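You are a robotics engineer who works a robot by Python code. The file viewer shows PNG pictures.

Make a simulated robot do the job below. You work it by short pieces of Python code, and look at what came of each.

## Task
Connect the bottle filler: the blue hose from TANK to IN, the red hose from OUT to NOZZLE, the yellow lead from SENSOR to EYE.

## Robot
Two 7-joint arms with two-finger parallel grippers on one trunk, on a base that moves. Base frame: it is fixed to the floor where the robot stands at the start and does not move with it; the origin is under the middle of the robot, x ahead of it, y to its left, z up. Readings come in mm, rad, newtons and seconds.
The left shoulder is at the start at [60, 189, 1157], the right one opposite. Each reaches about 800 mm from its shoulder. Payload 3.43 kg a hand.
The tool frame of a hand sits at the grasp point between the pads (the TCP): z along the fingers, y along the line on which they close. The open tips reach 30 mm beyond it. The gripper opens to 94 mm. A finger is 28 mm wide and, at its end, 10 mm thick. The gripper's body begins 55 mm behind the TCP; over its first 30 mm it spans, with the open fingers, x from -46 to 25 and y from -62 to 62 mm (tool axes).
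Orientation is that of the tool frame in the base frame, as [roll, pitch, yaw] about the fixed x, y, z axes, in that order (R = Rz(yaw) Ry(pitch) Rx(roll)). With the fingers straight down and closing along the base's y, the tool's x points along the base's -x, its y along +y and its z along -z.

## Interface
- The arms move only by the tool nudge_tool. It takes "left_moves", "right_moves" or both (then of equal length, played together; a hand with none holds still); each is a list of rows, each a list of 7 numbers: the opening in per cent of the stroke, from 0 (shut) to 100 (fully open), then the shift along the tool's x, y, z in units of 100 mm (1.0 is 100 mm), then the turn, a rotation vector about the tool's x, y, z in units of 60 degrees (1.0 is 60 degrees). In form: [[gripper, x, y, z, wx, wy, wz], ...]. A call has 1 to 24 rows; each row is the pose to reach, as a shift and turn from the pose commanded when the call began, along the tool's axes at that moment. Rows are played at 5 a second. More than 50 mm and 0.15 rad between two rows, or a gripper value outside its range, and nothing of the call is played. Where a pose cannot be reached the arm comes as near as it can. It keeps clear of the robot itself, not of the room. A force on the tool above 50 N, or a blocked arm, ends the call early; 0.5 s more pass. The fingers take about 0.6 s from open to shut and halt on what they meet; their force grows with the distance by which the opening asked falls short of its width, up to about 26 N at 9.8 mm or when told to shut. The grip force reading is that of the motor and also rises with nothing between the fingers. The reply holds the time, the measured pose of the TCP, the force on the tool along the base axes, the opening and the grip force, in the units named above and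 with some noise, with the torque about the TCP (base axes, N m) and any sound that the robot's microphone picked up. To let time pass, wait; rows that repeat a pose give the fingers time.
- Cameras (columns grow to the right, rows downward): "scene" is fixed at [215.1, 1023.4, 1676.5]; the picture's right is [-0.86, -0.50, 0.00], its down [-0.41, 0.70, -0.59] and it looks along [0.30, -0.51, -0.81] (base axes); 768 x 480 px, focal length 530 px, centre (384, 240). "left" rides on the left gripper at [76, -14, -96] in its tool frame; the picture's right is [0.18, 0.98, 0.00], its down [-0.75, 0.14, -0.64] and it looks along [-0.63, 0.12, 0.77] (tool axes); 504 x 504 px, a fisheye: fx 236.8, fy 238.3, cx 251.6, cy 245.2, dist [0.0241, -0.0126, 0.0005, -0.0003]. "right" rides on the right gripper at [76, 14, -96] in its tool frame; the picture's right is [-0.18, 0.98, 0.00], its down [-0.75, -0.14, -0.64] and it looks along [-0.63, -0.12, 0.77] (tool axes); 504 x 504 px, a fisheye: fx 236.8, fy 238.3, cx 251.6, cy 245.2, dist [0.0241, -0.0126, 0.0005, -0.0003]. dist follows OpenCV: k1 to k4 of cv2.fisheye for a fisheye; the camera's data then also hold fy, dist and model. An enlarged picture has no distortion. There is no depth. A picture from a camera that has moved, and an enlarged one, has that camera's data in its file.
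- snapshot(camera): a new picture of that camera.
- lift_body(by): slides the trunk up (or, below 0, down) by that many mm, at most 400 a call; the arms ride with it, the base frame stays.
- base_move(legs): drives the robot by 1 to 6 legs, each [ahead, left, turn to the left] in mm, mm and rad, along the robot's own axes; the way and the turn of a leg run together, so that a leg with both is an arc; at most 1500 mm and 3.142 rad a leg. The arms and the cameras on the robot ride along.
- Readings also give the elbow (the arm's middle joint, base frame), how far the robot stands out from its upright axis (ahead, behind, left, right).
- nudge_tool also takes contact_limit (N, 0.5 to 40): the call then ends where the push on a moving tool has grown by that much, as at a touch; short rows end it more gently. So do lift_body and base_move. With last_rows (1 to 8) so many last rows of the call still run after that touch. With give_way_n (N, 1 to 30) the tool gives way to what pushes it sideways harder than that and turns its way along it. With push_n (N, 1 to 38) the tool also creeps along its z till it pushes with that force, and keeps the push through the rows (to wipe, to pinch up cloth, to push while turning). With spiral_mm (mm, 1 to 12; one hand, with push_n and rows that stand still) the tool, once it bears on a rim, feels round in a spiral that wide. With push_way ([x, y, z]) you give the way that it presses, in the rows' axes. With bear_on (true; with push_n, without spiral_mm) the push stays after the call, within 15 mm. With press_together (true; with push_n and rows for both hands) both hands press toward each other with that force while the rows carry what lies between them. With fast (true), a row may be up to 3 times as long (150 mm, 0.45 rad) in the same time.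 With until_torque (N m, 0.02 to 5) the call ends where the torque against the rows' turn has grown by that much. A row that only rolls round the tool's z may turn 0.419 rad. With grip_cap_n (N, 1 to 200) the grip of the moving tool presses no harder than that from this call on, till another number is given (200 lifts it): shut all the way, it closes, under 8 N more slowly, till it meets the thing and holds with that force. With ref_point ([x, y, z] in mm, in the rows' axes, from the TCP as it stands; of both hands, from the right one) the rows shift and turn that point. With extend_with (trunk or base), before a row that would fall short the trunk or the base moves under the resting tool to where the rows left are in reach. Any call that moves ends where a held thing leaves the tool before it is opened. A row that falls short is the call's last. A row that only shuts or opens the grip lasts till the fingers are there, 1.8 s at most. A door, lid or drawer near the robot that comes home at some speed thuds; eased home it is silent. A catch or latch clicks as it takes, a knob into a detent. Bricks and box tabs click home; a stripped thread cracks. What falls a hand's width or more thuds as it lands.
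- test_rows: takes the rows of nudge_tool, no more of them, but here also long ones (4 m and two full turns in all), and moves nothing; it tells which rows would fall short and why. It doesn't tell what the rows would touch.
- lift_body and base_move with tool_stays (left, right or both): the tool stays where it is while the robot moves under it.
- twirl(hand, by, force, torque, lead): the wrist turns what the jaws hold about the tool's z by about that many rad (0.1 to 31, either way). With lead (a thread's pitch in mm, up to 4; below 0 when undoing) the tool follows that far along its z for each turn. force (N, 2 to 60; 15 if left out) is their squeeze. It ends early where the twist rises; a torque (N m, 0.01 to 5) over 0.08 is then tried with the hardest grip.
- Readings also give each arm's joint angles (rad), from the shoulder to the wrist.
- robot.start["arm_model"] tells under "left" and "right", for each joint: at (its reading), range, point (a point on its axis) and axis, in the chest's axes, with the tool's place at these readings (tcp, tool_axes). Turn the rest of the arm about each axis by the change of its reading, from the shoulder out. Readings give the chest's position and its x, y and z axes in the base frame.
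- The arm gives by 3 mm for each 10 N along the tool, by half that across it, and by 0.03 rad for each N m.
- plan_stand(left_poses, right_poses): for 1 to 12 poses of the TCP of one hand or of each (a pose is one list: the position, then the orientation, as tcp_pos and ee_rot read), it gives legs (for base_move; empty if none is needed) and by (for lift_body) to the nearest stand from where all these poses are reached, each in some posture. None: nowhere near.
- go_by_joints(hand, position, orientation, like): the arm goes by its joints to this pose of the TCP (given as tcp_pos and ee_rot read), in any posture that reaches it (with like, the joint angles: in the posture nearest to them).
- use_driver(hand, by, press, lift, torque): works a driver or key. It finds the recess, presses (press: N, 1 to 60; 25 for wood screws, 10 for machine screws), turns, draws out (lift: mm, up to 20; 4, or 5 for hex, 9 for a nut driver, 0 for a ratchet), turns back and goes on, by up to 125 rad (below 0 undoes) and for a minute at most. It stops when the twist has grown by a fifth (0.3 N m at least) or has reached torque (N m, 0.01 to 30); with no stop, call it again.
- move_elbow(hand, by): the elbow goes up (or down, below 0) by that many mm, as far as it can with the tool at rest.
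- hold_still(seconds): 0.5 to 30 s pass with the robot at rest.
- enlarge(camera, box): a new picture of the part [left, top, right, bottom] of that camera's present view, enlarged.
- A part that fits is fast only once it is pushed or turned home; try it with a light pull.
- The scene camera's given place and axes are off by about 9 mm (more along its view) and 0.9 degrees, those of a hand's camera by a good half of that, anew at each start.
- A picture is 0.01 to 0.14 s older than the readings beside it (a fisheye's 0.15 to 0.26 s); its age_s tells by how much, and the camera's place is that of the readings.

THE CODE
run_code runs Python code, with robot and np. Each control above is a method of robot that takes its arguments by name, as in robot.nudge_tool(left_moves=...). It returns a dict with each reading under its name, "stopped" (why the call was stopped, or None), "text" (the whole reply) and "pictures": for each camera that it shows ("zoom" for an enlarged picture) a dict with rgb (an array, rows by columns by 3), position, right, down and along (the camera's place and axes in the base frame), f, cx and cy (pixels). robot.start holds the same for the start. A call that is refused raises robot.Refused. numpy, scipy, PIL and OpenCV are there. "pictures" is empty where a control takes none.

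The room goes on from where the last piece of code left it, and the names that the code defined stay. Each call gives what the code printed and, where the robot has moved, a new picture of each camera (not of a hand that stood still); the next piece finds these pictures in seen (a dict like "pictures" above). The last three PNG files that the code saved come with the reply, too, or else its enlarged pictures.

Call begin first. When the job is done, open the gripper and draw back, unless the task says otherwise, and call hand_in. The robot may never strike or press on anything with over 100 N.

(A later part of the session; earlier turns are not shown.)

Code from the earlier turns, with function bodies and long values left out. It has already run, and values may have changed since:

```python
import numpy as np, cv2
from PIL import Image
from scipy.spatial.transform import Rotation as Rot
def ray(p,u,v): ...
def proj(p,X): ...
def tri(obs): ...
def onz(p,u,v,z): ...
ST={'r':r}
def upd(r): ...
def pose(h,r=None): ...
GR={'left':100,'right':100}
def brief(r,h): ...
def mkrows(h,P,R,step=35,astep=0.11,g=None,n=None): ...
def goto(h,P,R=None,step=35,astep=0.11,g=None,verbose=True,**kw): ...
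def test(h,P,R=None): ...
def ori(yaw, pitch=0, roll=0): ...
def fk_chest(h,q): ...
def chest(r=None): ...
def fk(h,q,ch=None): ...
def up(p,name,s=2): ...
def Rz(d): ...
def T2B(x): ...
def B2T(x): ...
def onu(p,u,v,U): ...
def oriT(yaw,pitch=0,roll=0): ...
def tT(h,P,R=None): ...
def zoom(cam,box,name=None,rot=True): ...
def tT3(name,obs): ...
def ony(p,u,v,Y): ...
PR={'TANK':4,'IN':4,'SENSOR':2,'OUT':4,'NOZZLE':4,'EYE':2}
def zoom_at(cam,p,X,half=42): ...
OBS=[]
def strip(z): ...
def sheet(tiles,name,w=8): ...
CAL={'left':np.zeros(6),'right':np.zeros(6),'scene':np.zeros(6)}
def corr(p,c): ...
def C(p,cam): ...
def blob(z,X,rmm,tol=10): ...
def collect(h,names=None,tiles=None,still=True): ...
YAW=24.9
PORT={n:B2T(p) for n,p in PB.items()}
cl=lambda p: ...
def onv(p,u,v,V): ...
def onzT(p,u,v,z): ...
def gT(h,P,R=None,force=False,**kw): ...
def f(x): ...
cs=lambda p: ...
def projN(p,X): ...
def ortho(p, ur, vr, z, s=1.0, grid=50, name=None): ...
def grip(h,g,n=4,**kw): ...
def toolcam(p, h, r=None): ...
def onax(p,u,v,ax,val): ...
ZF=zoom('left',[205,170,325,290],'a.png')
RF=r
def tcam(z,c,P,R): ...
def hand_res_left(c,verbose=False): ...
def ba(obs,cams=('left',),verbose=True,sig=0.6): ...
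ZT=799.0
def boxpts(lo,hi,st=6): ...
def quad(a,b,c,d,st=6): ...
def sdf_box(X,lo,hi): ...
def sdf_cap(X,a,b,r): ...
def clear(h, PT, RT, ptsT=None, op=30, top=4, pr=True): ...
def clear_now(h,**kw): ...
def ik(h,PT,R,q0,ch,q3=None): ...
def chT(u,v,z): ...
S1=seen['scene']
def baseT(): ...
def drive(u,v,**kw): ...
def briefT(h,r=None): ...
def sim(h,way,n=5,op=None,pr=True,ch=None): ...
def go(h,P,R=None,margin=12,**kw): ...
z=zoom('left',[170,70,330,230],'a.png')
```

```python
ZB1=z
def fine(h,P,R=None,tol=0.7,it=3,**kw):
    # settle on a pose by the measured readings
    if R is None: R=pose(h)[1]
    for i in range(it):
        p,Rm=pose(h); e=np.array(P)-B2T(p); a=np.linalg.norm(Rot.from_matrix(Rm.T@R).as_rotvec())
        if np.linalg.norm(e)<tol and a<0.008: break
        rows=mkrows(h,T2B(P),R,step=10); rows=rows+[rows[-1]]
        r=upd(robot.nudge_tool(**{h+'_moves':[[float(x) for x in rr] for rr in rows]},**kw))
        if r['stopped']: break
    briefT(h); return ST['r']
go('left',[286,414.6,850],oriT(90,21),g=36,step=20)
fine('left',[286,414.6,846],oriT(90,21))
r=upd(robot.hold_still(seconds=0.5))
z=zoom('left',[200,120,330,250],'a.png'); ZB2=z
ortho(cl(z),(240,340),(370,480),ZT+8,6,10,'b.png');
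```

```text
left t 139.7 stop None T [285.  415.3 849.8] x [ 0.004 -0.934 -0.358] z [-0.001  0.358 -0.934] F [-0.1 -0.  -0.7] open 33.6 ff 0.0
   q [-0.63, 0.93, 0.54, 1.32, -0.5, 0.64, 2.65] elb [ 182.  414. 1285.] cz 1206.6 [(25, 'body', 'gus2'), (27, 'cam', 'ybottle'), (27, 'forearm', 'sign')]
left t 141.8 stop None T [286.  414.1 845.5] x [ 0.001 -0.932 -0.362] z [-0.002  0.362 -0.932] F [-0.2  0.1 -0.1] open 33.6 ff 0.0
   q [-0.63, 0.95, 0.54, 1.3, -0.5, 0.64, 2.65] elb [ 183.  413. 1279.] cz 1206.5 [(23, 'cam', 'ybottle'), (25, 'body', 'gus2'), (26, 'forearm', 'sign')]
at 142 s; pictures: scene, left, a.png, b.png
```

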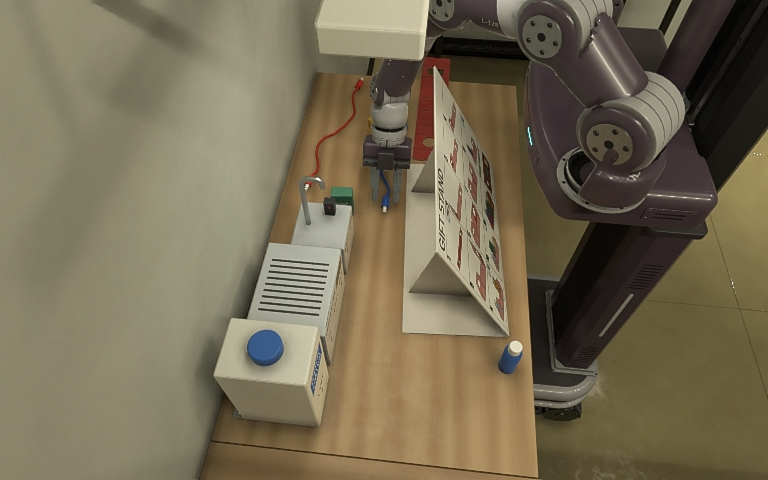

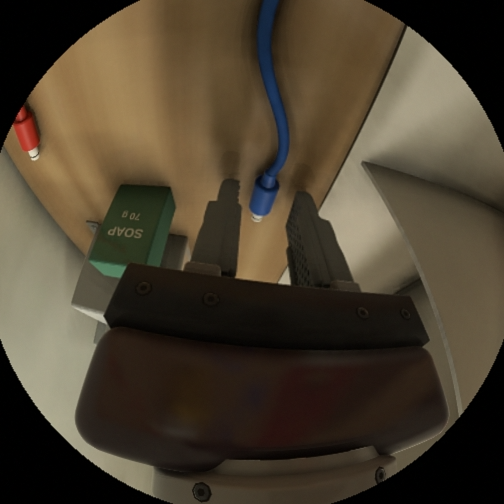

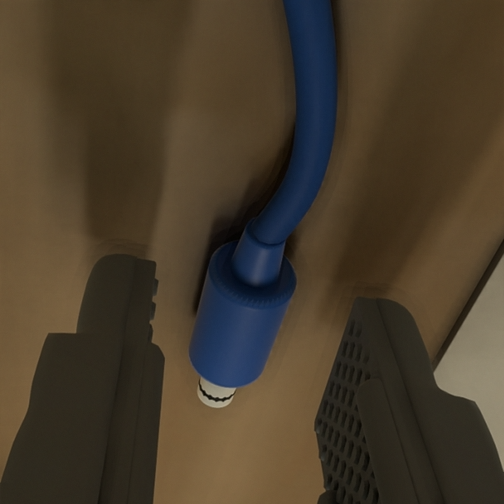

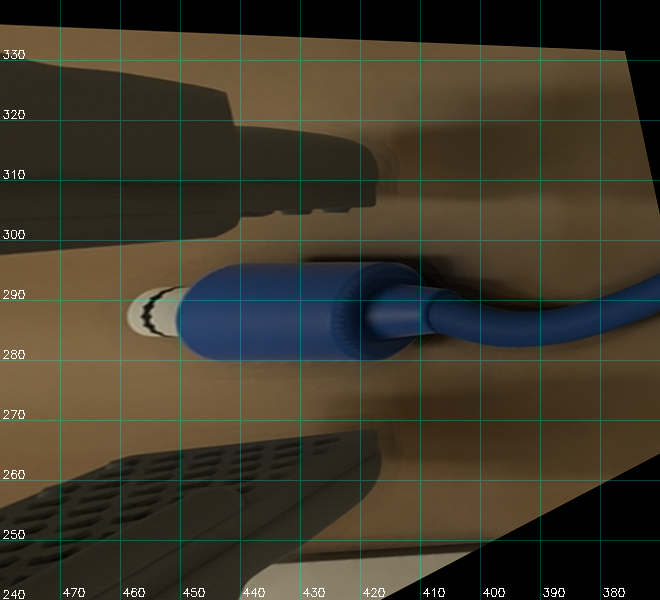

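```python
fine('left',[287.5,415,838],oriT(90,21))
def stepT(h,d,n=2,g=None,**kw):
    # relative step in table axes from the commanded pose
    _,R=pose(h); dt=R.T@Rz(YAW)@np.array(d,float)/100
    if g is not None: GR[h]=g
    rows=[[GR[h]]+[float(x) for x in dt]+[0,0,0]]*n
    return upd(robot.nudge_tool(**{h+'_moves':rows},**kw))
def mforce(h,s=0.5):
    r=upd(robot.hold_still(seconds=s)); return Rz(YAW).T@np.array(r[h+'_mean force'])
for i in range(6):
    stepT('left',[0,0,-1.2]); F=mforce('left'); print(B2T(pose('left')[0]).round(1),F.round(1))
    if F[2]>0.9: break
z=zoom('left',[200,120,330,250],'a.png'); ZB3=z; RB3=ST['r']
```

```text
left t 144.5 stop None T [288.5 416.6 839.7] x [-0.001 -0.933 -0.36 ] z [-0.     0.36  -0.933] F [-0.1  1.3  0. ] open 33.6 ff 0.1
   q [-0.62, 0.96, 0.54, 1.29, -0.52, 0.63, 2.65] elb [ 185.  414. 1274.] cz 1206.6 [(22, 'cam', 'ybottle'), (25, 'body', 'gus2'), (26, 'forearm', 'sign')]
[287.2 415.8 836.9] [-0.2 -0.3 -0.2]
[287.3 416.6 837.2] [-0.2  0.1 -0. ]
[288.1 416.2 835.5] [ 0.1 -0.1 -0.1]
[287.  415.7 834.5] [-0.2 -0.1  0.2]
[287.5 416.9 831.4] [0.3 0.1 0.1]
[287.8 416.9 831.3] [-1.9  0.2  4.5]
at 151 s; pictures: scene, left, a.png
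```

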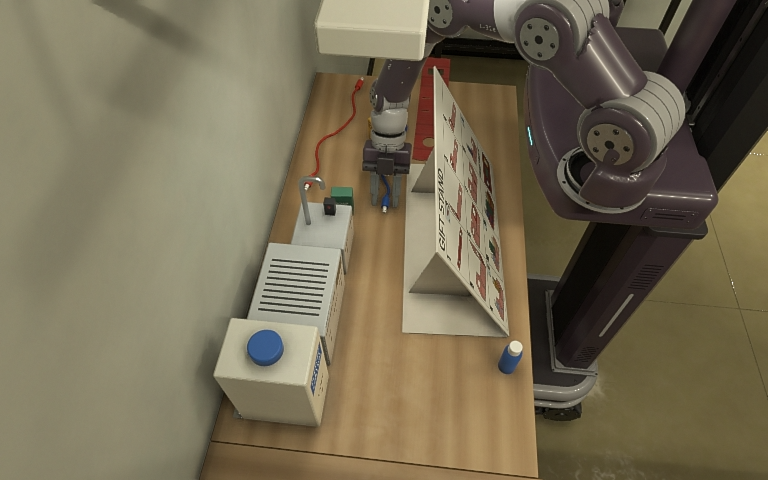

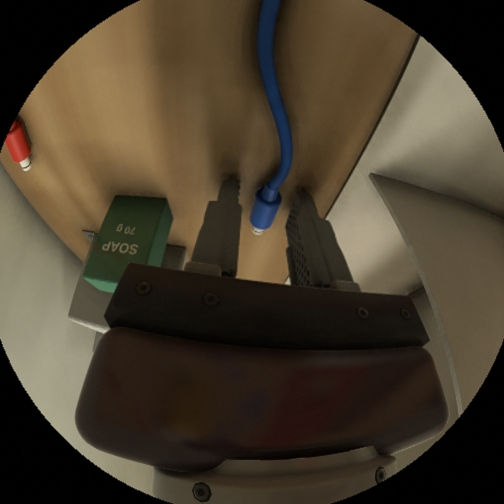

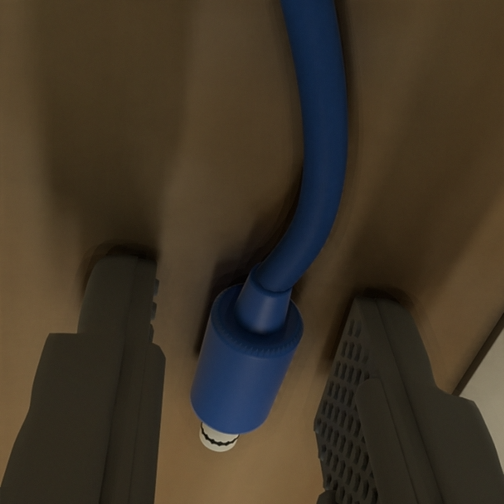

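```python
stepT('left',[0,-2.6,1.4]); print(mforce('left')); briefT('left')
def close(h,seq=(24,18,0)):
    for g in seq: r=upd(robot.nudge_tool(**{h+'_moves':[[g,0,0,0,0,0,0]]*2}))
    GR[h]=0; print('F',mforce(h)); briefT(h)
close('left')
ZB4=zoom('left',[200,120,330,250],'a.png'); RB4=ST['r']
stepT('left',[0,5,15]); stepT('left',[0,10,15]); mforce('left'); briefT('left')
ZB5=zoom('left',[200,120,330,250],'b.png'); RB5=ST['r']
z=zoom('scene',[330,150,450,230],'c.png')
```

```text
[ 0.446 -0.251 -0.04 ]
left t 152.1 stop None T [286.2 414.3 832.5] x [-0.002 -0.933 -0.361] z [ 0.     0.361 -0.933] F [-0.2 -0.2  0.7] open 33.5 ff 0.1
   q [-0.63, 0.98, 0.54, 1.27, -0.51, 0.63, 2.66] elb [ 185.  412. 1268.] cz 1206.5 [(19, 'cam', 'ybottle'), (21, 'body', 'gus2'), (24, 'forearm', 'sign')]
F [0.044 0.167 0.84 ]
left t 154.9 stop None T [286.3 413.8 832.5] x [-0.002 -0.932 -0.363] z [-0.002  0.363 -0.932] F [0.6 1.3 0.1] open 14.7 ff 25.9
   q [-0.63, 0.99, 0.53, 1.27, -0.51, 0.64, 2.65] elb [ 185.  411. 1268.] cz 1206.6 [(18, 'cam', 'ybottle'), (21, 'body', 'gus2'), (25, 'forearm', 'sign')]
left t 156.9 stop None T [286.7 428.8 863.3] x [-0.001 -0.932 -0.363] z [-0.002  0.363 -0.932] F [ 1.3  0.3 -0.6] open 14.7 ff 25.7
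   q [-0.6, 0.87, 0.56, 1.36, -0.52, 0.64, 2.64] elb [ 182.  424. 1298.] cz 1206.6 [(31, 'body', 'gus2'), (33, 'forearm', 'sign'), (33, 'wrist', 'sign')]
at 157 s; pictures: scene, left, a.png, b.png, c.png
```

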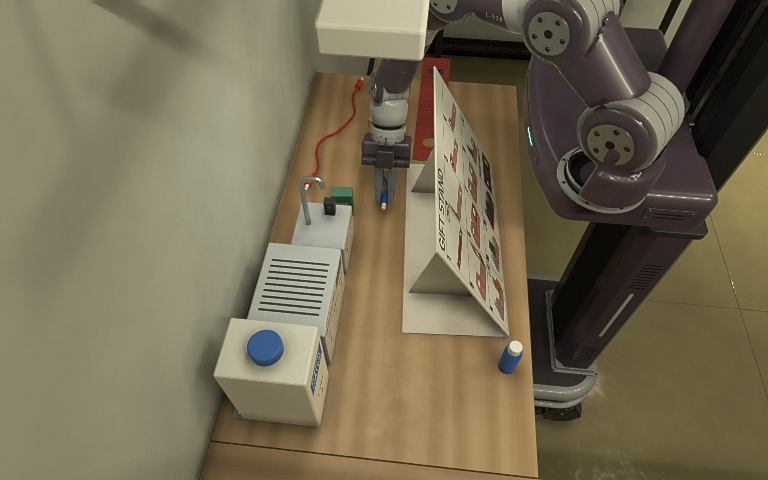

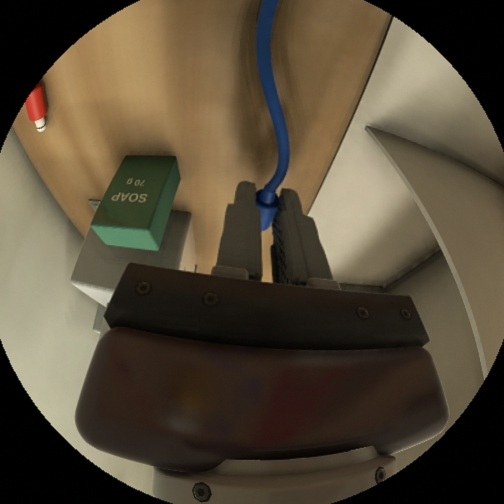

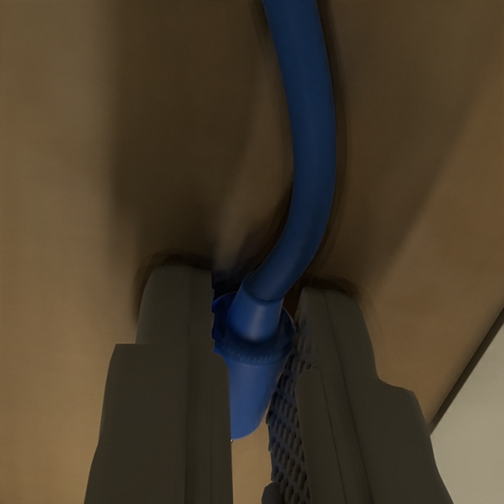

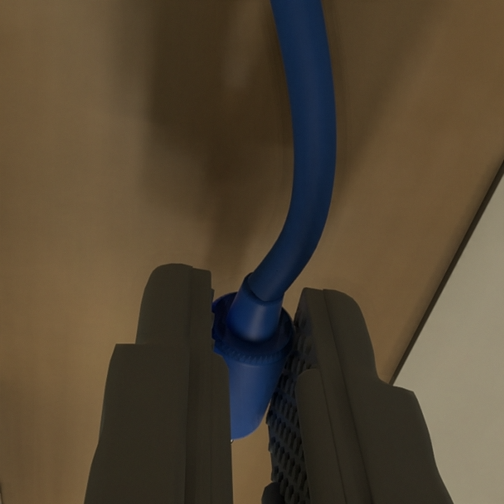

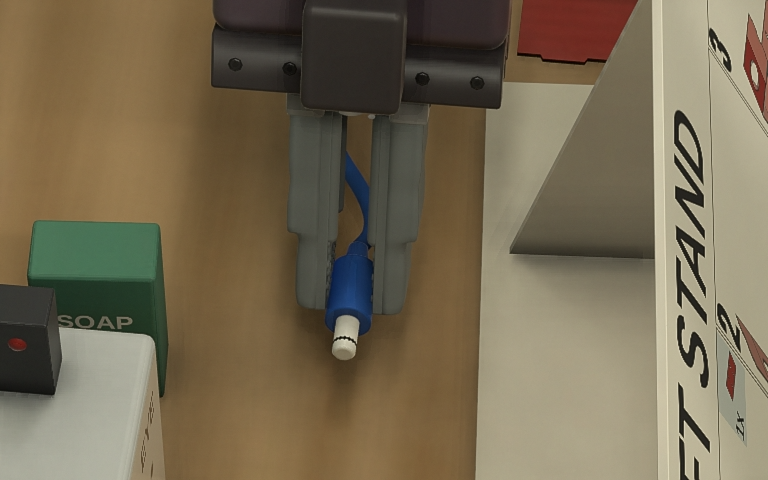

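```python
SB5=z
def circ(c,a,r,n=40):
    a=a/np.linalg.norm(a); e1=np.cross(a,[0.3,0.5,0.81]); e1/=np.linalg.norm(e1); e2=np.cross(a,e1)
    t=np.linspace(0,2*np.pi,n,endpoint=False); return c+r*(np.outer(np.cos(t),e1)+np.outer(np.sin(t),e2))
HOSE=dict(R=8,L=26,r=4,l=14); LEAD=dict(R=6.5,L=26,r=1.75,l=14)
def draw(z,curves,s=2,crop=None):
    im=cv2.resize(z['rgb'],None,fx=s,fy=s,interpolation=cv2.INTER_CUBIC)
    im=np.clip(255*(im/255.)**0.7,0,255).astype(np.uint8)
    for X,col in curves:
        a,b=projN(z,np.array(X)); q=np.stack([(a+0.5)*s-0.5,(b+0.5)*s-0.5],1)
        cv2.polylines(im,[np.round(q*16).astype(np.int32)],True,col,1,cv2.LINE_AA,4)
    if crop is not None:
        c=proj(z,crop[0])*s; hw=crop[1]; x0=int(np.clip(c[0]-hw,0,im.shape[1]-2*hw)); y0=int(np.clip(c[1]-hw,0,im.shape[0]-2*hw)); im=im[y0:y0+2*hw,x0:x0+2*hw]
    return im
def plugcurves(S,a,m):
    # S shoulder centre, a axis (toward tip)
    return [(circ(S-a*m['L'],a,m['R']),(255,255,0)),(circ(S,a,m['R']),(0,255,0)),(circ(S+a*m['l'],a,m['r']),(255,0,255))]
P4,R4_=pose('left',RB4)
Sb=T2B([286.3,442,808]); ab=Rz(YAW)@np.array([0,1.,0])
St=R4_.T@(Sb-P4); St[1]=0; at=R4_.T@ab; at[1]=0; print(St,at)
P5,R5_=pose('left',RB5)
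ims=[draw(cl(ZB3),plugcurves(T2B([288,442,808]),ab,HOSE),3,(T2B([288,432,808]),330)),
draw(cl(ZB5),plugcurves(P5+R5_@St,R5_@at,HOSE),3,(P5+R5_@(St-10*at),330)),
draw(cs(SB5),plugcurves(P5+R5_@St,R5_@at,HOSE)+[(np.array([P5+R5_@np.array(x) for x in[(-14,s*7.5,-30),(-14,s*7.5,30),(-14,s*17.5,30),(-14,s*17.5,-30)]]),(255,0,0)) for s in(-1,1)],3,(P5+R5_@(St-10*at),330))]
Image.fromarray(np.hstack(ims)).save('a.png')
```

```text
[-17.424   0.     33.067] [-0.932  0.     0.363]
at 157 s; pictures: a.png
```

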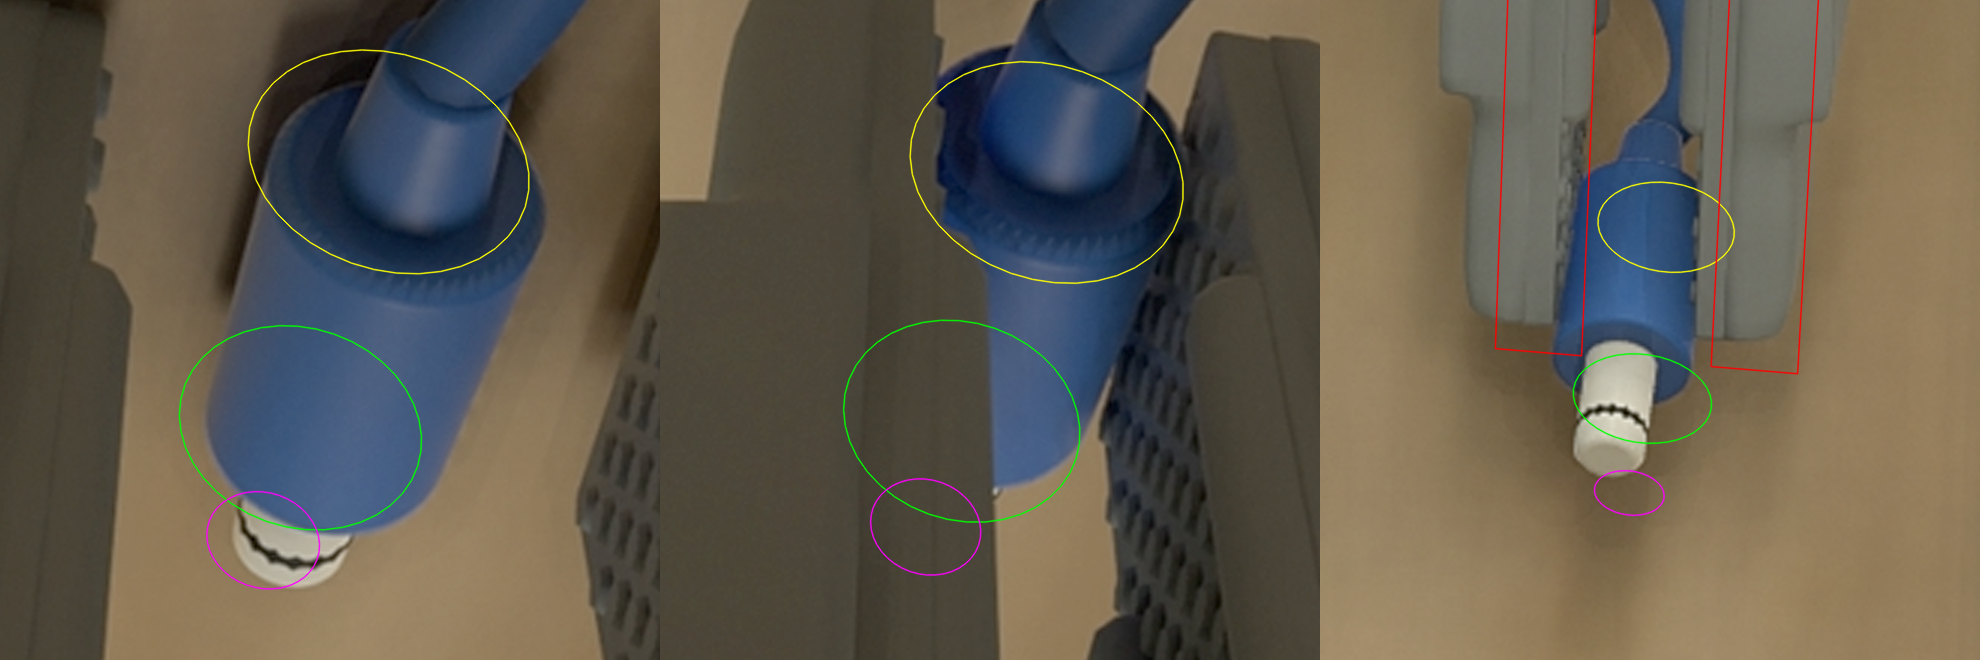

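```python
def camtool(z,P,R):
    A=np.array([z['right'],z['down'],z['along']],float).T; U,_,Vt=np.linalg.svd(A); A=U@Vt
    return R.T@(z['position']-P),R.T@A
ps=[];rs=[]
for o in OBS:
    if 'P' in o and o['h']=='left':
        p_,A=camtool(o['z'],o['P'],o['R']); ps.append(p_); rs.append(Rot.from_matrix(A))
print(np.mean(ps,0),np.std(ps,0))
for zz,rr in((ZB3,RB3),(ZB4,RB4),(ZB5,RB5),(ZF,RF)):
    p_,A=camtool(zz,*pose('left',rr)); print(p_.round(2),A[:,2].round(4),A[:,0].round(4),zz['cx'],zz['cy'],zz['f'])
for i in range(5):
    p=robot.snapshot(camera='left')['pictures']['left']; p_,A=camtool(p,*pose('left')); print(p_.round(2),A[:,2].round(4),A[:,0].round(4))
print(np.array([r_.as_matrix()[:,2] for r_ in rs]).round(3)[:10])
```

```text
[ 77.049 -12.985 -96.273] [0.82  0.462 0.856]
[ 73.89 -13.35 -97.31] [-0.63   0.119  0.767] [ 0.185  0.983 -0.001] 197.1 486.4 811.4
[ 76.02 -15.14 -96.78] [-0.632  0.117  0.766] [ 0.181  0.983 -0.   ] 197.1 486.4 811.4
[ 76.52 -13.75 -96.01] [-0.63   0.118  0.767] [ 0.183  0.983 -0.001] 197.1 486.4 811.4
[ 76.32 -13.82 -94.93] [-0.631  0.119  0.767] [ 0.183  0.983 -0.002] 193.3 317.7 940.1
[ 76.52 -13.75 -96.01] [-0.63   0.118  0.767] [ 0.183  0.983 -0.001]
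[ 76.52 -13.75 -96.01] [-0.63   0.118  0.767] [ 0.183  0.983 -0.001]
[ 76.52 -13.75 -96.01] [-0.63   0.118  0.767] [ 0.183  0.983 -0.001]
[ 76.52 -13.75 -96.01] [-0.63   0.118  0.767] [ 0.183  0.983 -0.001]
[ 76.52 -13.75 -96.01] [-0.63   0.118  0.767] [ 0.183  0.983 -0.001]
[[-0.632  0.117  0.766]
 [-0.632  0.117  0.766]
 [-0.632  0.117  0.766]
 [-0.632  0.117  0.766]
 [-0.632  0.117  0.766]
 [-0.63   0.119  0.768]
 [-0.63   0.119  0.768]
 [-0.63   0.119  0.768]
 [-0.632  0.118  0.766]
 [-0.633  0.119  0.765]]
at 157 s; pictures: none, as the robot has not moved
```

```python
CAMT={'left':(np.array([76.,-14,-96]),Rot.concatenate(rs).mean().as_matrix())}
A=CAMT['left'][1]; M=np.diag([1,-1,1.]); Ar=M@A; Ar[:,0]*=-1
CAMT['right']=(np.array([76.,14,-96]),Ar); print(A.T,Ar.T)
def incam(z,h):
    q=dict(z); q['position']=CAMT[h][0].copy(); q['right'],q['down'],q['along']=CAMT[h][1].T
    return corr(q,CAL[h])
def pose2(h,z=None):
    # tool pose, averaged from the TCP reading and the camera's place
    z=z or robot.snapshot(camera=h)['pictures'][h]
    P,R=pose(h); A=np.array([z['right'],z['down'],z['along']],float).T; U,_,Vt=np.linalg.svd(A); R2=(U@Vt)@CAMT[h][1].T
    Rm=Rot.from_matrix(np.array([R,R2])).mean().as_matrix()
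    return (P+z['position']-Rm@CAMT[h][0])/2,Rm
HOSE=dict(R=8,L=25,r=4,l=14)
def inhand(z,h,S,pitch,m,name='a.png'):
    a=np.array([-np.cos(np.radians(pitch)),0,np.sin(np.radians(pitch))]); zz=incam(z,h)
    return draw(zz,plugcurves(np.array(S,float),a,m),3,(np.array(S)-10*a,330))
for zz,rr in((ZB3,RB3),(ZB4,RB4)):
    ST_=ST['r']; ST['r']=rr; P_,R_=pose2('left',zz); ST['r']=ST_; print(B2T(P_))
Image.fromarray(np.hstack([inhand(ZB5,'left',S,21.3,HOSE) for S in([-15.5,0,33],[-14.5,0,32],[-15.8,0.4,33.5])])).save('a.png')
```

```text
[[ 0.183  0.983 -0.   ]
 [-0.753  0.14  -0.643]
 [-0.632  0.118  0.766]] [[-0.183  0.983  0.   ]
 [-0.753 -0.14  -0.643]
 [-0.632 -0.118  0.766]]
[287.402 417.565 832.233]
[286.937 413.622 832.85 ]
at 157 s; pictures: a.png
```

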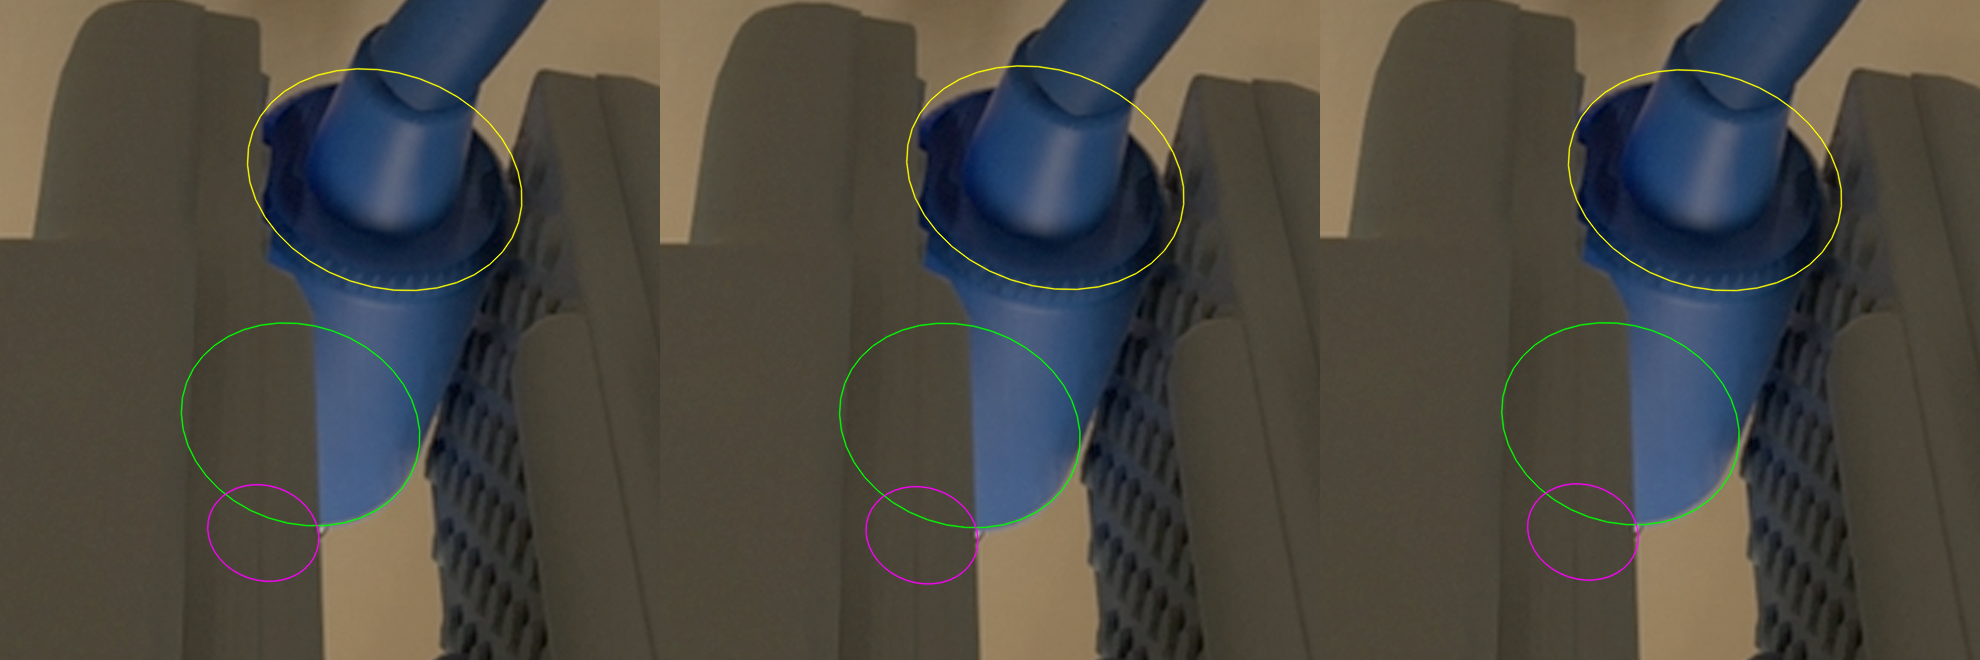

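```python
SH=np.array([-15.8,0.2,33.2]); PIT=21.3
sim('left',[([283,520,880],oriT(90,21)),([281,660,885],oriT(90,21)),([275,870,885],oriT(90,21))])
go('left',[283,520,880],oriT(90,21),step=12)
z=zoom('scene',[320,60,450,240],'a.png')
```

```text
sim [283. 520. 880.] [-0.39, 0.69, 0.68, 1.53, -0.75, 0.5, 2.67] 0.0 [(32, 'wrist', 'sign'), (35, 'forearm', 'sign'), (36, 'finger', 'nozz')]
 sim [281. 660. 885.] [0.01, 0.57, 0.82, 1.56, -1.12, 0.41, 2.65] 0.0 [(20, 'body', 'pump'), (34, 'body', 'nozz'), (34, 'wrist', 'sign')]
 sim [275. 870. 885.] [0.58, 0.76, 0.59, 1.47, -1.23, 0.32, 2.18] 0.0 [(19, 'body', 'pump'), (20, 'body', 'tank'), (27, 'cam', 'pump')]
left t 158.8 stop None T [283.6 520.2 879.9] x [-0.001 -0.932 -0.363] z [-0.002  0.363 -0.932] F [-0.8 -0.1 -0.5] open 14.7 ff 26.4
   q [-0.4, 0.7, 0.66, 1.54, -0.75, 0.51, 2.68] elb [ 192.  482. 1326.] cz 1206.1 [(34, 'wrist', 'sign'), (37, 'finger', 'nozz'), (38, 'flange', 'sign')]
at 159 s; pictures: scene, left, a.png
```

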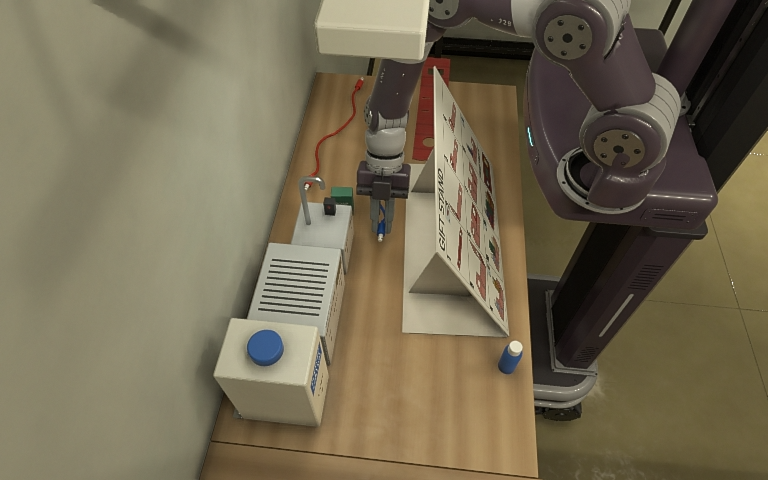

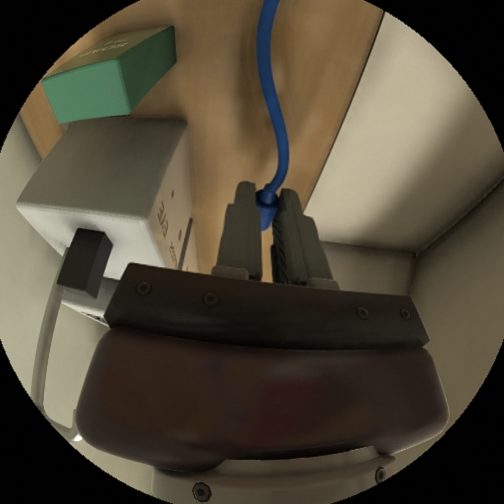

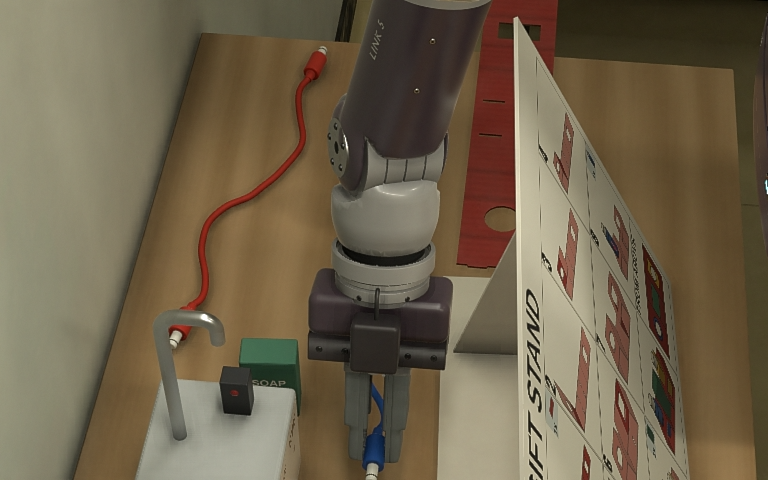

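```python
go('left',[279,660,885],oriT(90,21),step=12)
go('left',[272,860,885],oriT(90,21),step=12)
r=upd(robot.hold_still(seconds=0.5))
```

```text
left t 161.8 stop None T [278.9 658.2 883.4] x [ 0.003 -0.934 -0.356] z [ 0.005  0.356 -0.934] F [-0.   0.7  0.1] open 14.7 ff 26.0
   q [0.0, 0.56, 0.82, 1.58, -1.16, 0.4, 2.7] elb [ 194.  585. 1337.] cz 1206.2 [(22, 'body', 'pump'), (36, 'wrist', 'sign'), (39, 'body', 'nozz')]
left t 166.3 stop None T [273.9 861.  883.8] x [-0.004 -0.935 -0.354] z [-0.006  0.354 -0.935] F [ 0.3  0.6 -0.3] open 14.7 ff 26.2
   q [0.56, 0.74, 0.61, 1.49, -1.25, 0.32, 2.22] elb [ 177.  727. 1326.] cz 1206.7 [(22, 'body', 'tank'), (30, 'cam', 'pump'), (31, 'body', 'pump')]
at 167 s; pictures: scene, left
```

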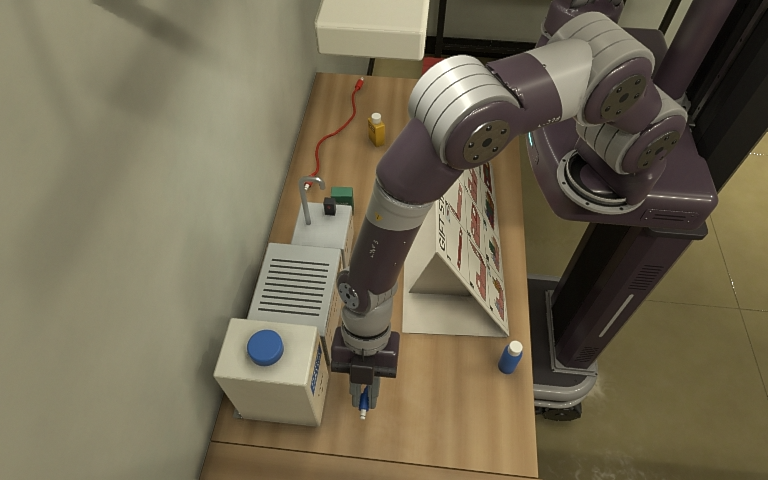

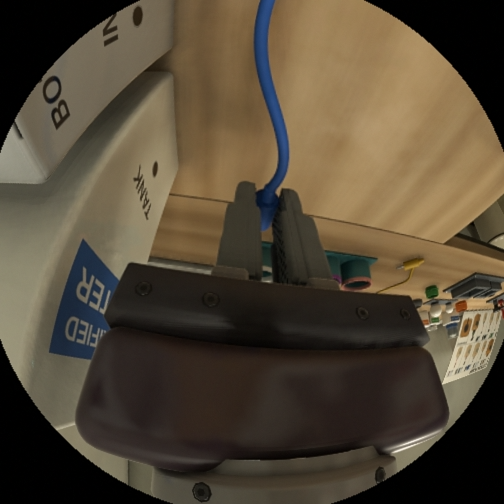

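```python
go('left',[264,860,885],oriT(90,21),step=12)
drive(-240,430,tool_stays='left'); briefT('left')
r=upd(robot.lift_body(by=-50,tool_stays='left')); briefT('left')
sim('left',[([266,860,885],oriT(60,21)),([268,860,885],oriT(30,21)),([275,860,880],oriT(0,21)),([318,860,874],oriT(0,21))])
```

```text
left t 167.3 stop None T [261.1 861.1 885.3] x [ 0.001 -0.936 -0.353] z [ 0.005  0.353 -0.936] F [-0.  -0.3 -0.1] open 14.7 ff 25.9
   q [0.57, 0.68, 0.69, 1.49, -1.33, 0.31, 2.28] elb [ 168.  727. 1329.] cz 1206.7 [(36, 'body', 'tank'), (42, 'body', 'pump'), (43, 'cam', 'pump')]
base None [-240.4  428.2   -0.3] [551.0, 254.0, 456.0, 522.0]
left t 170.4 stop None T [265.1 859.  885.6] x [ 0.001 -0.932 -0.362] z [ 0.001  0.362 -0.932] F [ 0.8  0.2 -0.4] open 14.7 ff 25.8
   q [0.37, 1.05, 0.27, 1.26, -0.73, 0.53, 1.84] elb [ 104.  722. 1289.] cz 1205.6 [(31, 'body', 'tank'), (37, 'body', 'pump'), (39, 'cam', 'pump')]
left t 171.8 stop None T [265.6 858.4 884.5] x [ 0.001 -0.932 -0.362] z [ 0.001  0.362 -0.932] F [ 0.9 -0.5  0.6] open 14.7 ff 25.6
   q [0.37, 0.94, 0.26, 1.34, -0.67, 0.57, 1.77] elb [  94.  719. 1279.] cz 1158.8 [(31, 'body', 'tank'), (36, 'body', 'pump'), (38, 'cam', 'pump')]
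 sim [266. 860. 885.] [0.42, 0.87, 0.27, 1.48, -0.8, 0.3, 1.37] 0.0 [(31, 'body', 'tank'), (39, 'body', 'pump'), (43, 'wrist', 'sign')]
 sim [268. 860. 885.] [0.5, 0.99, -0.0, 1.71, -0.1, 0.08, 0.12] 0.0 [(37, 'body', 'tank'), (44, 'wrist', 'sign'), (45, 'cam', 'sign')]
 sim [275. 860. 880.] [0.58, 0.8, 0.49, 1.3, 0.68, 0.32, -1.2] 0.0 [(45, 'block', 'tank'), (45, 'finger', 'tank'), (52, 'body', 'tank')]
 sim [318. 860. 874.] [0.53, 0.96, 0.34, 1.18, 0.51, 0.38, -0.97] 0.0 [(4, 'block', 'tank'), (4, 'finger', 'tank'), (23, 'body', 'tank')]
at 172 s; pictures: scene, right, left
```

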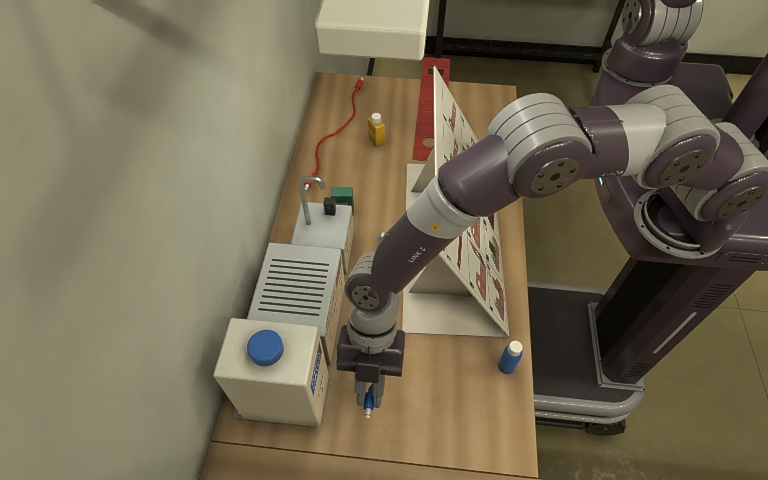

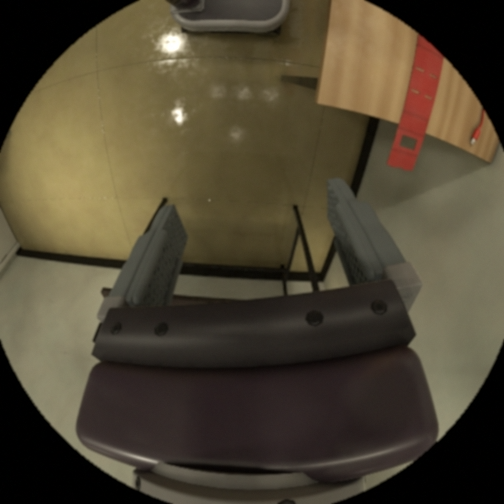

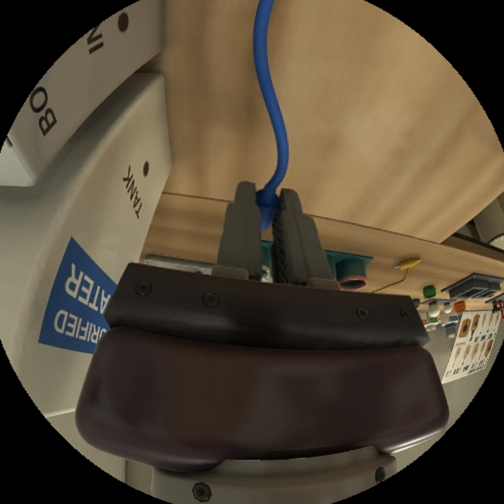

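```python
go('left',[268,858,888],oriT(65,10),step=12,astep=0.08)
go('left',[272,858,888],oriT(30,5),step=12,astep=0.08)
go('left',[275,859,885],oriT(0,10),step=12,astep=0.08)
go('left',[275,860,876],oriT(0,PIT),step=12,astep=0.08)
r=upd(robot.hold_still(seconds=0.5))
z=zoom('left',[200,160,330,290],'a.png')
z2=zoom('scene',[290,200,450,440],'b.png')
```

```text
left t 174.1 stop None T [265.7 857.4 888.7] x [-0.419 -0.891 -0.177] z [ 0.076  0.16  -0.984] F [-0.7 -0.5  0.4] open 14.7 ff 26.5
   q [0.46, 0.95, 0.17, 1.39, -0.23, 0.5, 0.87] elb [  83.  742. 1289.] cz 1158.8 [(29, 'body', 'tank'), (45, 'block', 'tank'), (51, 'finger', 'tank')]
left t 176.2 stop None T [273.4 859.7 887. ] x [-0.862 -0.499 -0.083] z [ 0.073  0.039 -0.997] F [ 0.1  0.6 -0.6] open 14.7 ff 25.8
   q [0.5, 1.02, 0.12, 1.31, 0.0, 0.61, 0.02] elb [  83.  756. 1278.] cz 1158.8 [(25, 'block', 'tank'), (30, 'body', 'tank'), (46, 'finger', 'tank')]
left t 178.0 stop None T [273.9 860.2 885.2] x [-0.984 -0.005 -0.176] z [ 0.176 -0.002 -0.984] F [ 0.  -1.1  0.2] open 14.7 ff 25.6
   q [0.53, 0.97, 0.17, 1.36, 0.19, 0.5, -0.68] elb [  75.  762. 1284.] cz 1158.8 [(35, 'block', 'tank'), (51, 'finger', 'tank'), (55, 'body', 'tank')]
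left t 179.1 stop None T [276.  859.5 877.5] x [-0.932  0.005 -0.363] z [ 0.363  0.002 -0.932] F [-0.3  0.1 -0.2] open 14.7 ff 25.8
   q [0.57, 0.86, 0.37, 1.39, 0.75, 0.29, -1.28] elb [  61.  768. 1285.] cz 1158.8 [(44, 'finger', 'tank'), (45, 'block', 'tank'), (62, 'finger', 'pump')]
at 180 s; pictures: scene, left, a.png, b.png
```

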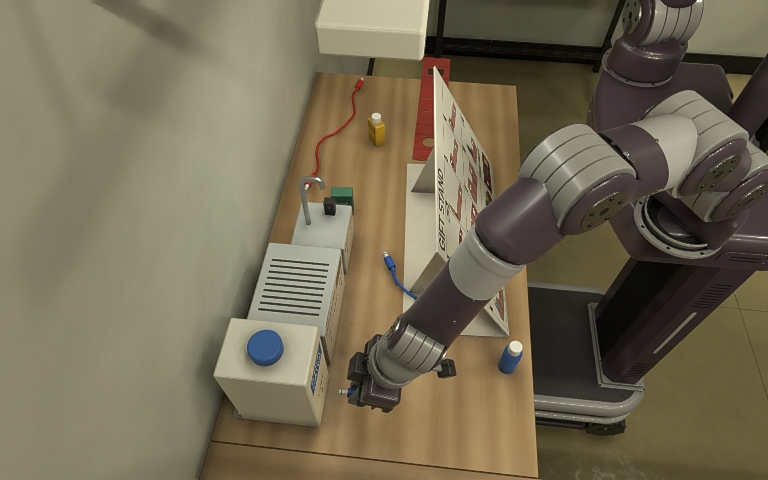

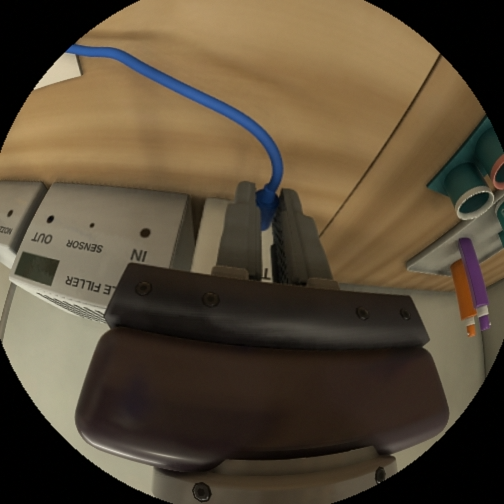

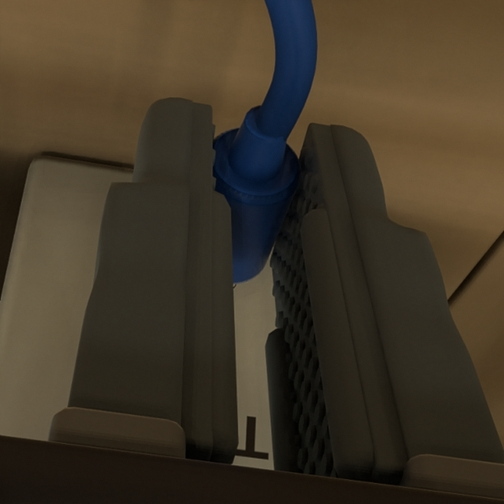

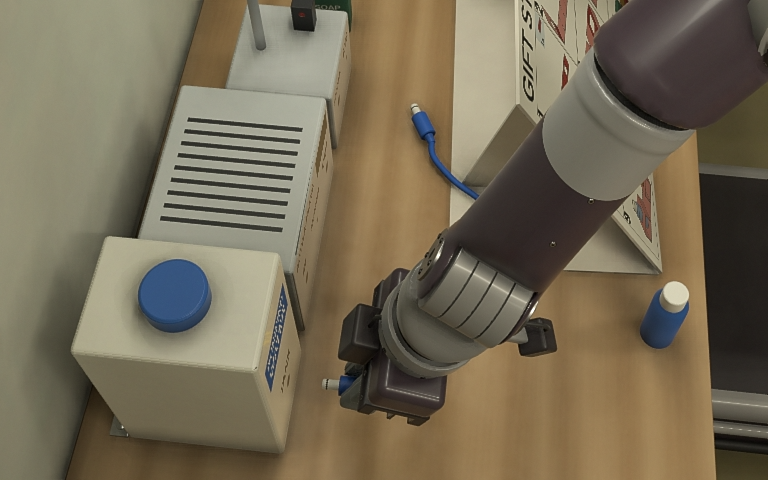

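```python
UF=344.5
def look(h,names,save=None):
    r=upd(robot.hold_still(seconds=0.5)); p=robot.snapshot(camera=h)['pictures'][h]; out={}; ims=[]
    P,R=pose2(h,p)
    for n in names:
        X=T2B(PORT[n]); u,v=proj(C(p,h),X)
        if np.hypot(u-252,v-245)>235: continue
        z=zoom_at(h,C(p,h),X); zz=incam(z,h)
        zz['position']=P+R@zz['position']
        for k in('right','down','along'): zz[k]=R@zz[k]
        b=blob(zz,X,PR[n],6)
        if b is not None:
            out[n]=onu(zz,b[0],b[1],UF); print(n,'seen at',out[n].round(1),'diff',(out[n]-PORT[n]).round(1),b[3].round(1))
        ims.append(draw(zz,[(circ(X,Rz(YAW)[:,0],PR[n]*1.17),(0,255,0))],1))
    if save and ims: Image.fromarray(np.hstack(ims)).save(save)
    print('pose2',B2T(P).round(1))
    return out
go('left',[278,849,872],oriT(0,PIT),step=8)
o=look('left',['TANK','IN','SENSOR','OUT'],'a.png')
```

```text
left t 180.3 stop None T [278.  847.6 870.2] x [-0.932  0.007 -0.362] z [ 0.362  0.    -0.932] F [ 0.9 -0.2  0.1] open 14.7 ff 26.0
   q [0.55, 0.85, 0.39, 1.38, 0.78, 0.27, -1.29] elb [  64.  762. 1282.] cz 1158.8 [(42, 'finger', 'tank'), (43, 'block', 'tank'), (53, 'finger', 'pump')]
IN seen at [344.5 769.  849.8] diff [ 0.4 -0.9  1.1] [4.3 5.4]
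SENSOR seen at [344.5 713.7 849.9] diff [-0.  -0.4  1.5] [2.4 3.5]
pose2 [277.6 848.8 870.4]
at 181 s; pictures: scene, left
```

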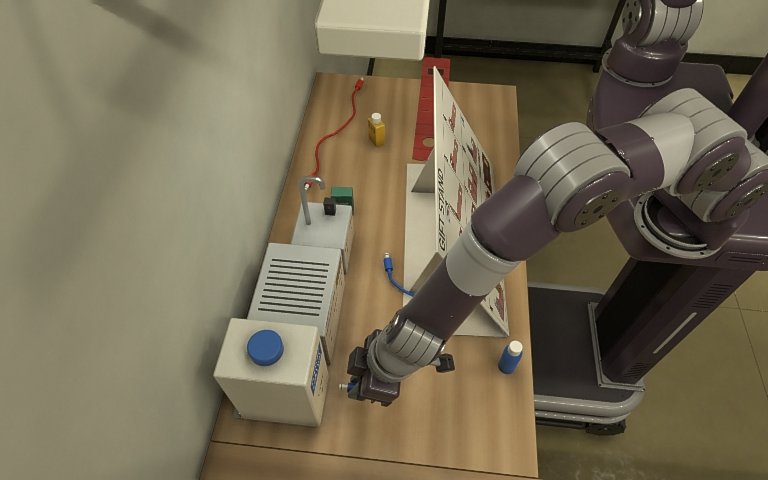

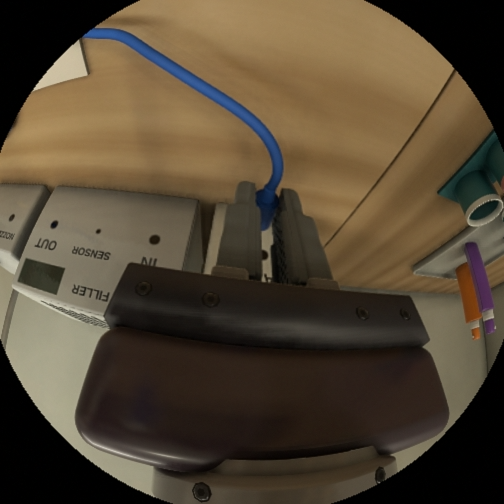

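```python
def world(z,h,P,R):
    zz=incam(z,h); zz['position']=P+R@zz['position']
    for k in('right','down','along'): zz[k]=R@zz[k]
    return zz
def aimview(h,n,S,pitch,m,name='a.png',box=None):
    p=robot.snapshot(camera=h)['pictures'][h]; P,R=pose2(h,p)
    z=zoom(h,box or ([215,185,315,285] if h=='left' else [190,185,290,285])); zz=world(z,h,P,R)
    a=np.array([-np.cos(np.radians(pitch)),0,np.sin(np.radians(pitch))])
    cur=plugcurves(P+R@S,R@a,m)+[(circ(T2B(PORT[n]),Rz(YAW)[:,0],PR[n]*1.17),(0,255,255))]
    Image.fromarray(draw(zz,cur,2)).save(name)
    tip=B2T(P+R@(S+a*m['l'])); print('tip',tip.round(1),'port-tip',(PORT[n]-tip).round(1),'axis',(Rz(YAW).T@R@a).round(3))
    return zz
go('left',[278,846.5,872],oriT(0,PIT),step=8)
r=upd(robot.hold_still(seconds=0.5))
zz=aimview('left','TANK',SH,PIT,HOSE)
```

```text
left t 181.4 stop None T [278.9 848.2 873. ] x [-0.932 -0.006 -0.362] z [ 0.362 -0.003 -0.932] F [-0.6 -0.4  0.3] open 14.7 ff 26.1
   q [0.55, 0.85, 0.39, 1.39, 0.79, 0.27, -1.28] elb [  64.  762. 1284.] cz 1158.8 [(42, 'finger', 'tank'), (43, 'block', 'tank'), (52, 'finger', 'pump')]
tip [319.  847.8 848. ] port-tip [25.7 12.6  0.1] axis [ 1.     0.005 -0.003]
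at 182 s; pictures: scene, a.png
```

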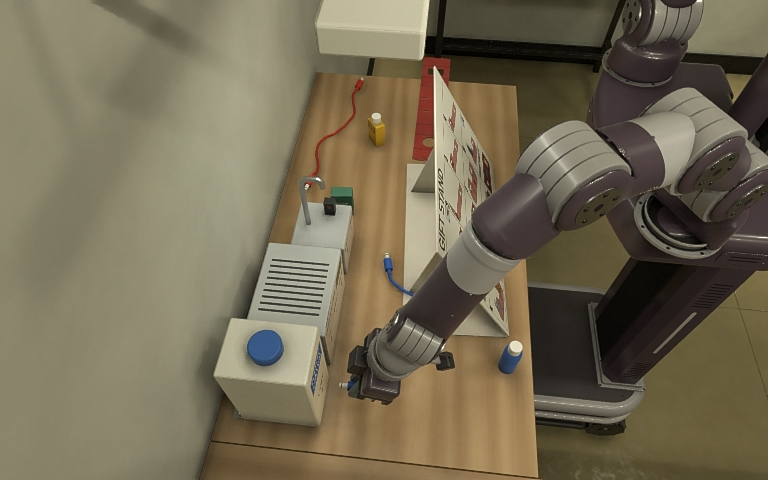

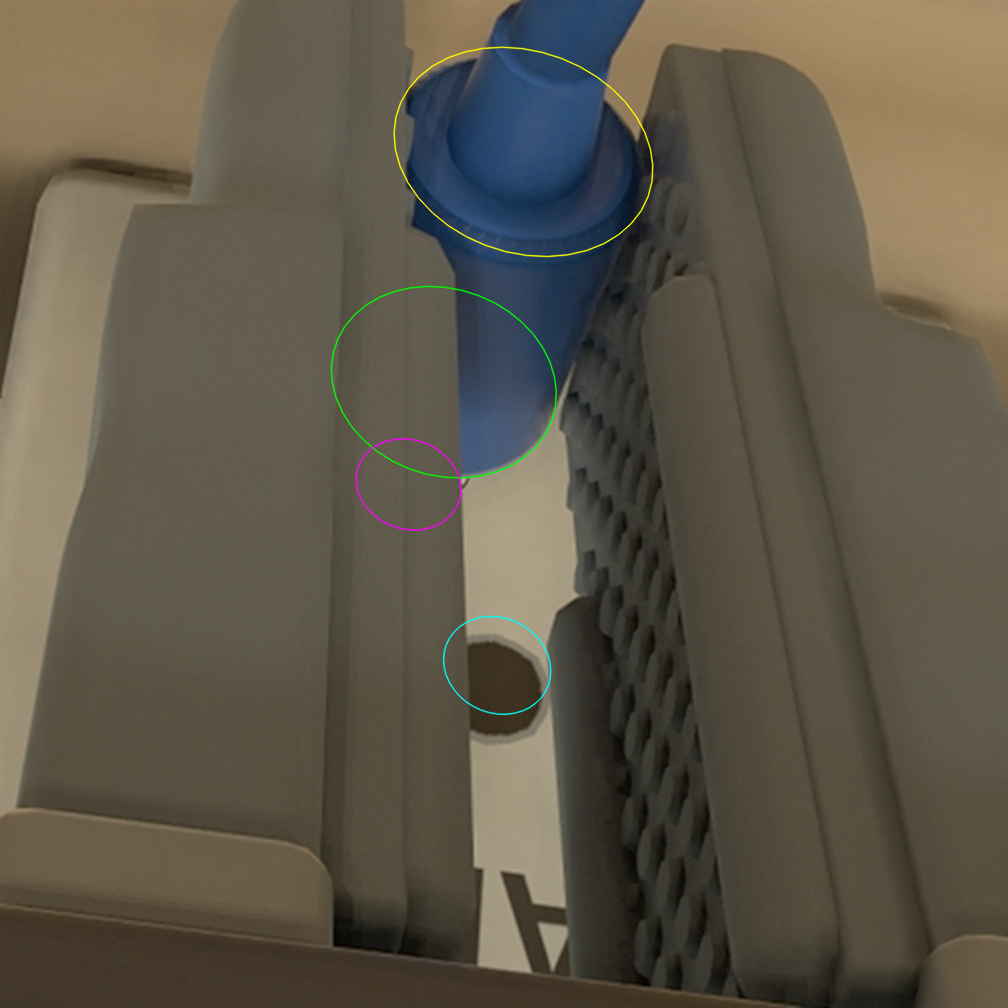

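```python
print(onu(zz,488/2-0.25,689/2-0.25,UF))
stepT('left',[12,1,2]); r=upd(robot.hold_still(seconds=0.5))
zz=aimview('left','TANK',SH,PIT,HOSE)
o=look('left',['IN','SENSOR','OUT'])
```

```text
[344.5   859.656 850.639]
tip [330.1 848.8 848.9] port-tip [14.6 11.5 -0.8] axis [ 1.     0.005 -0.003]
IN seen at [344.5 768.8 849.4] diff [ 0.4 -1.1  0.8] [4.2 5.5]
SENSOR seen at [344.5 713.4 849.5] diff [-0.  -0.7  1.1] [2.4 3.6]
pose2 [289.2 848.5 874.2]
at 184 s; pictures: scene, left, a.png
```

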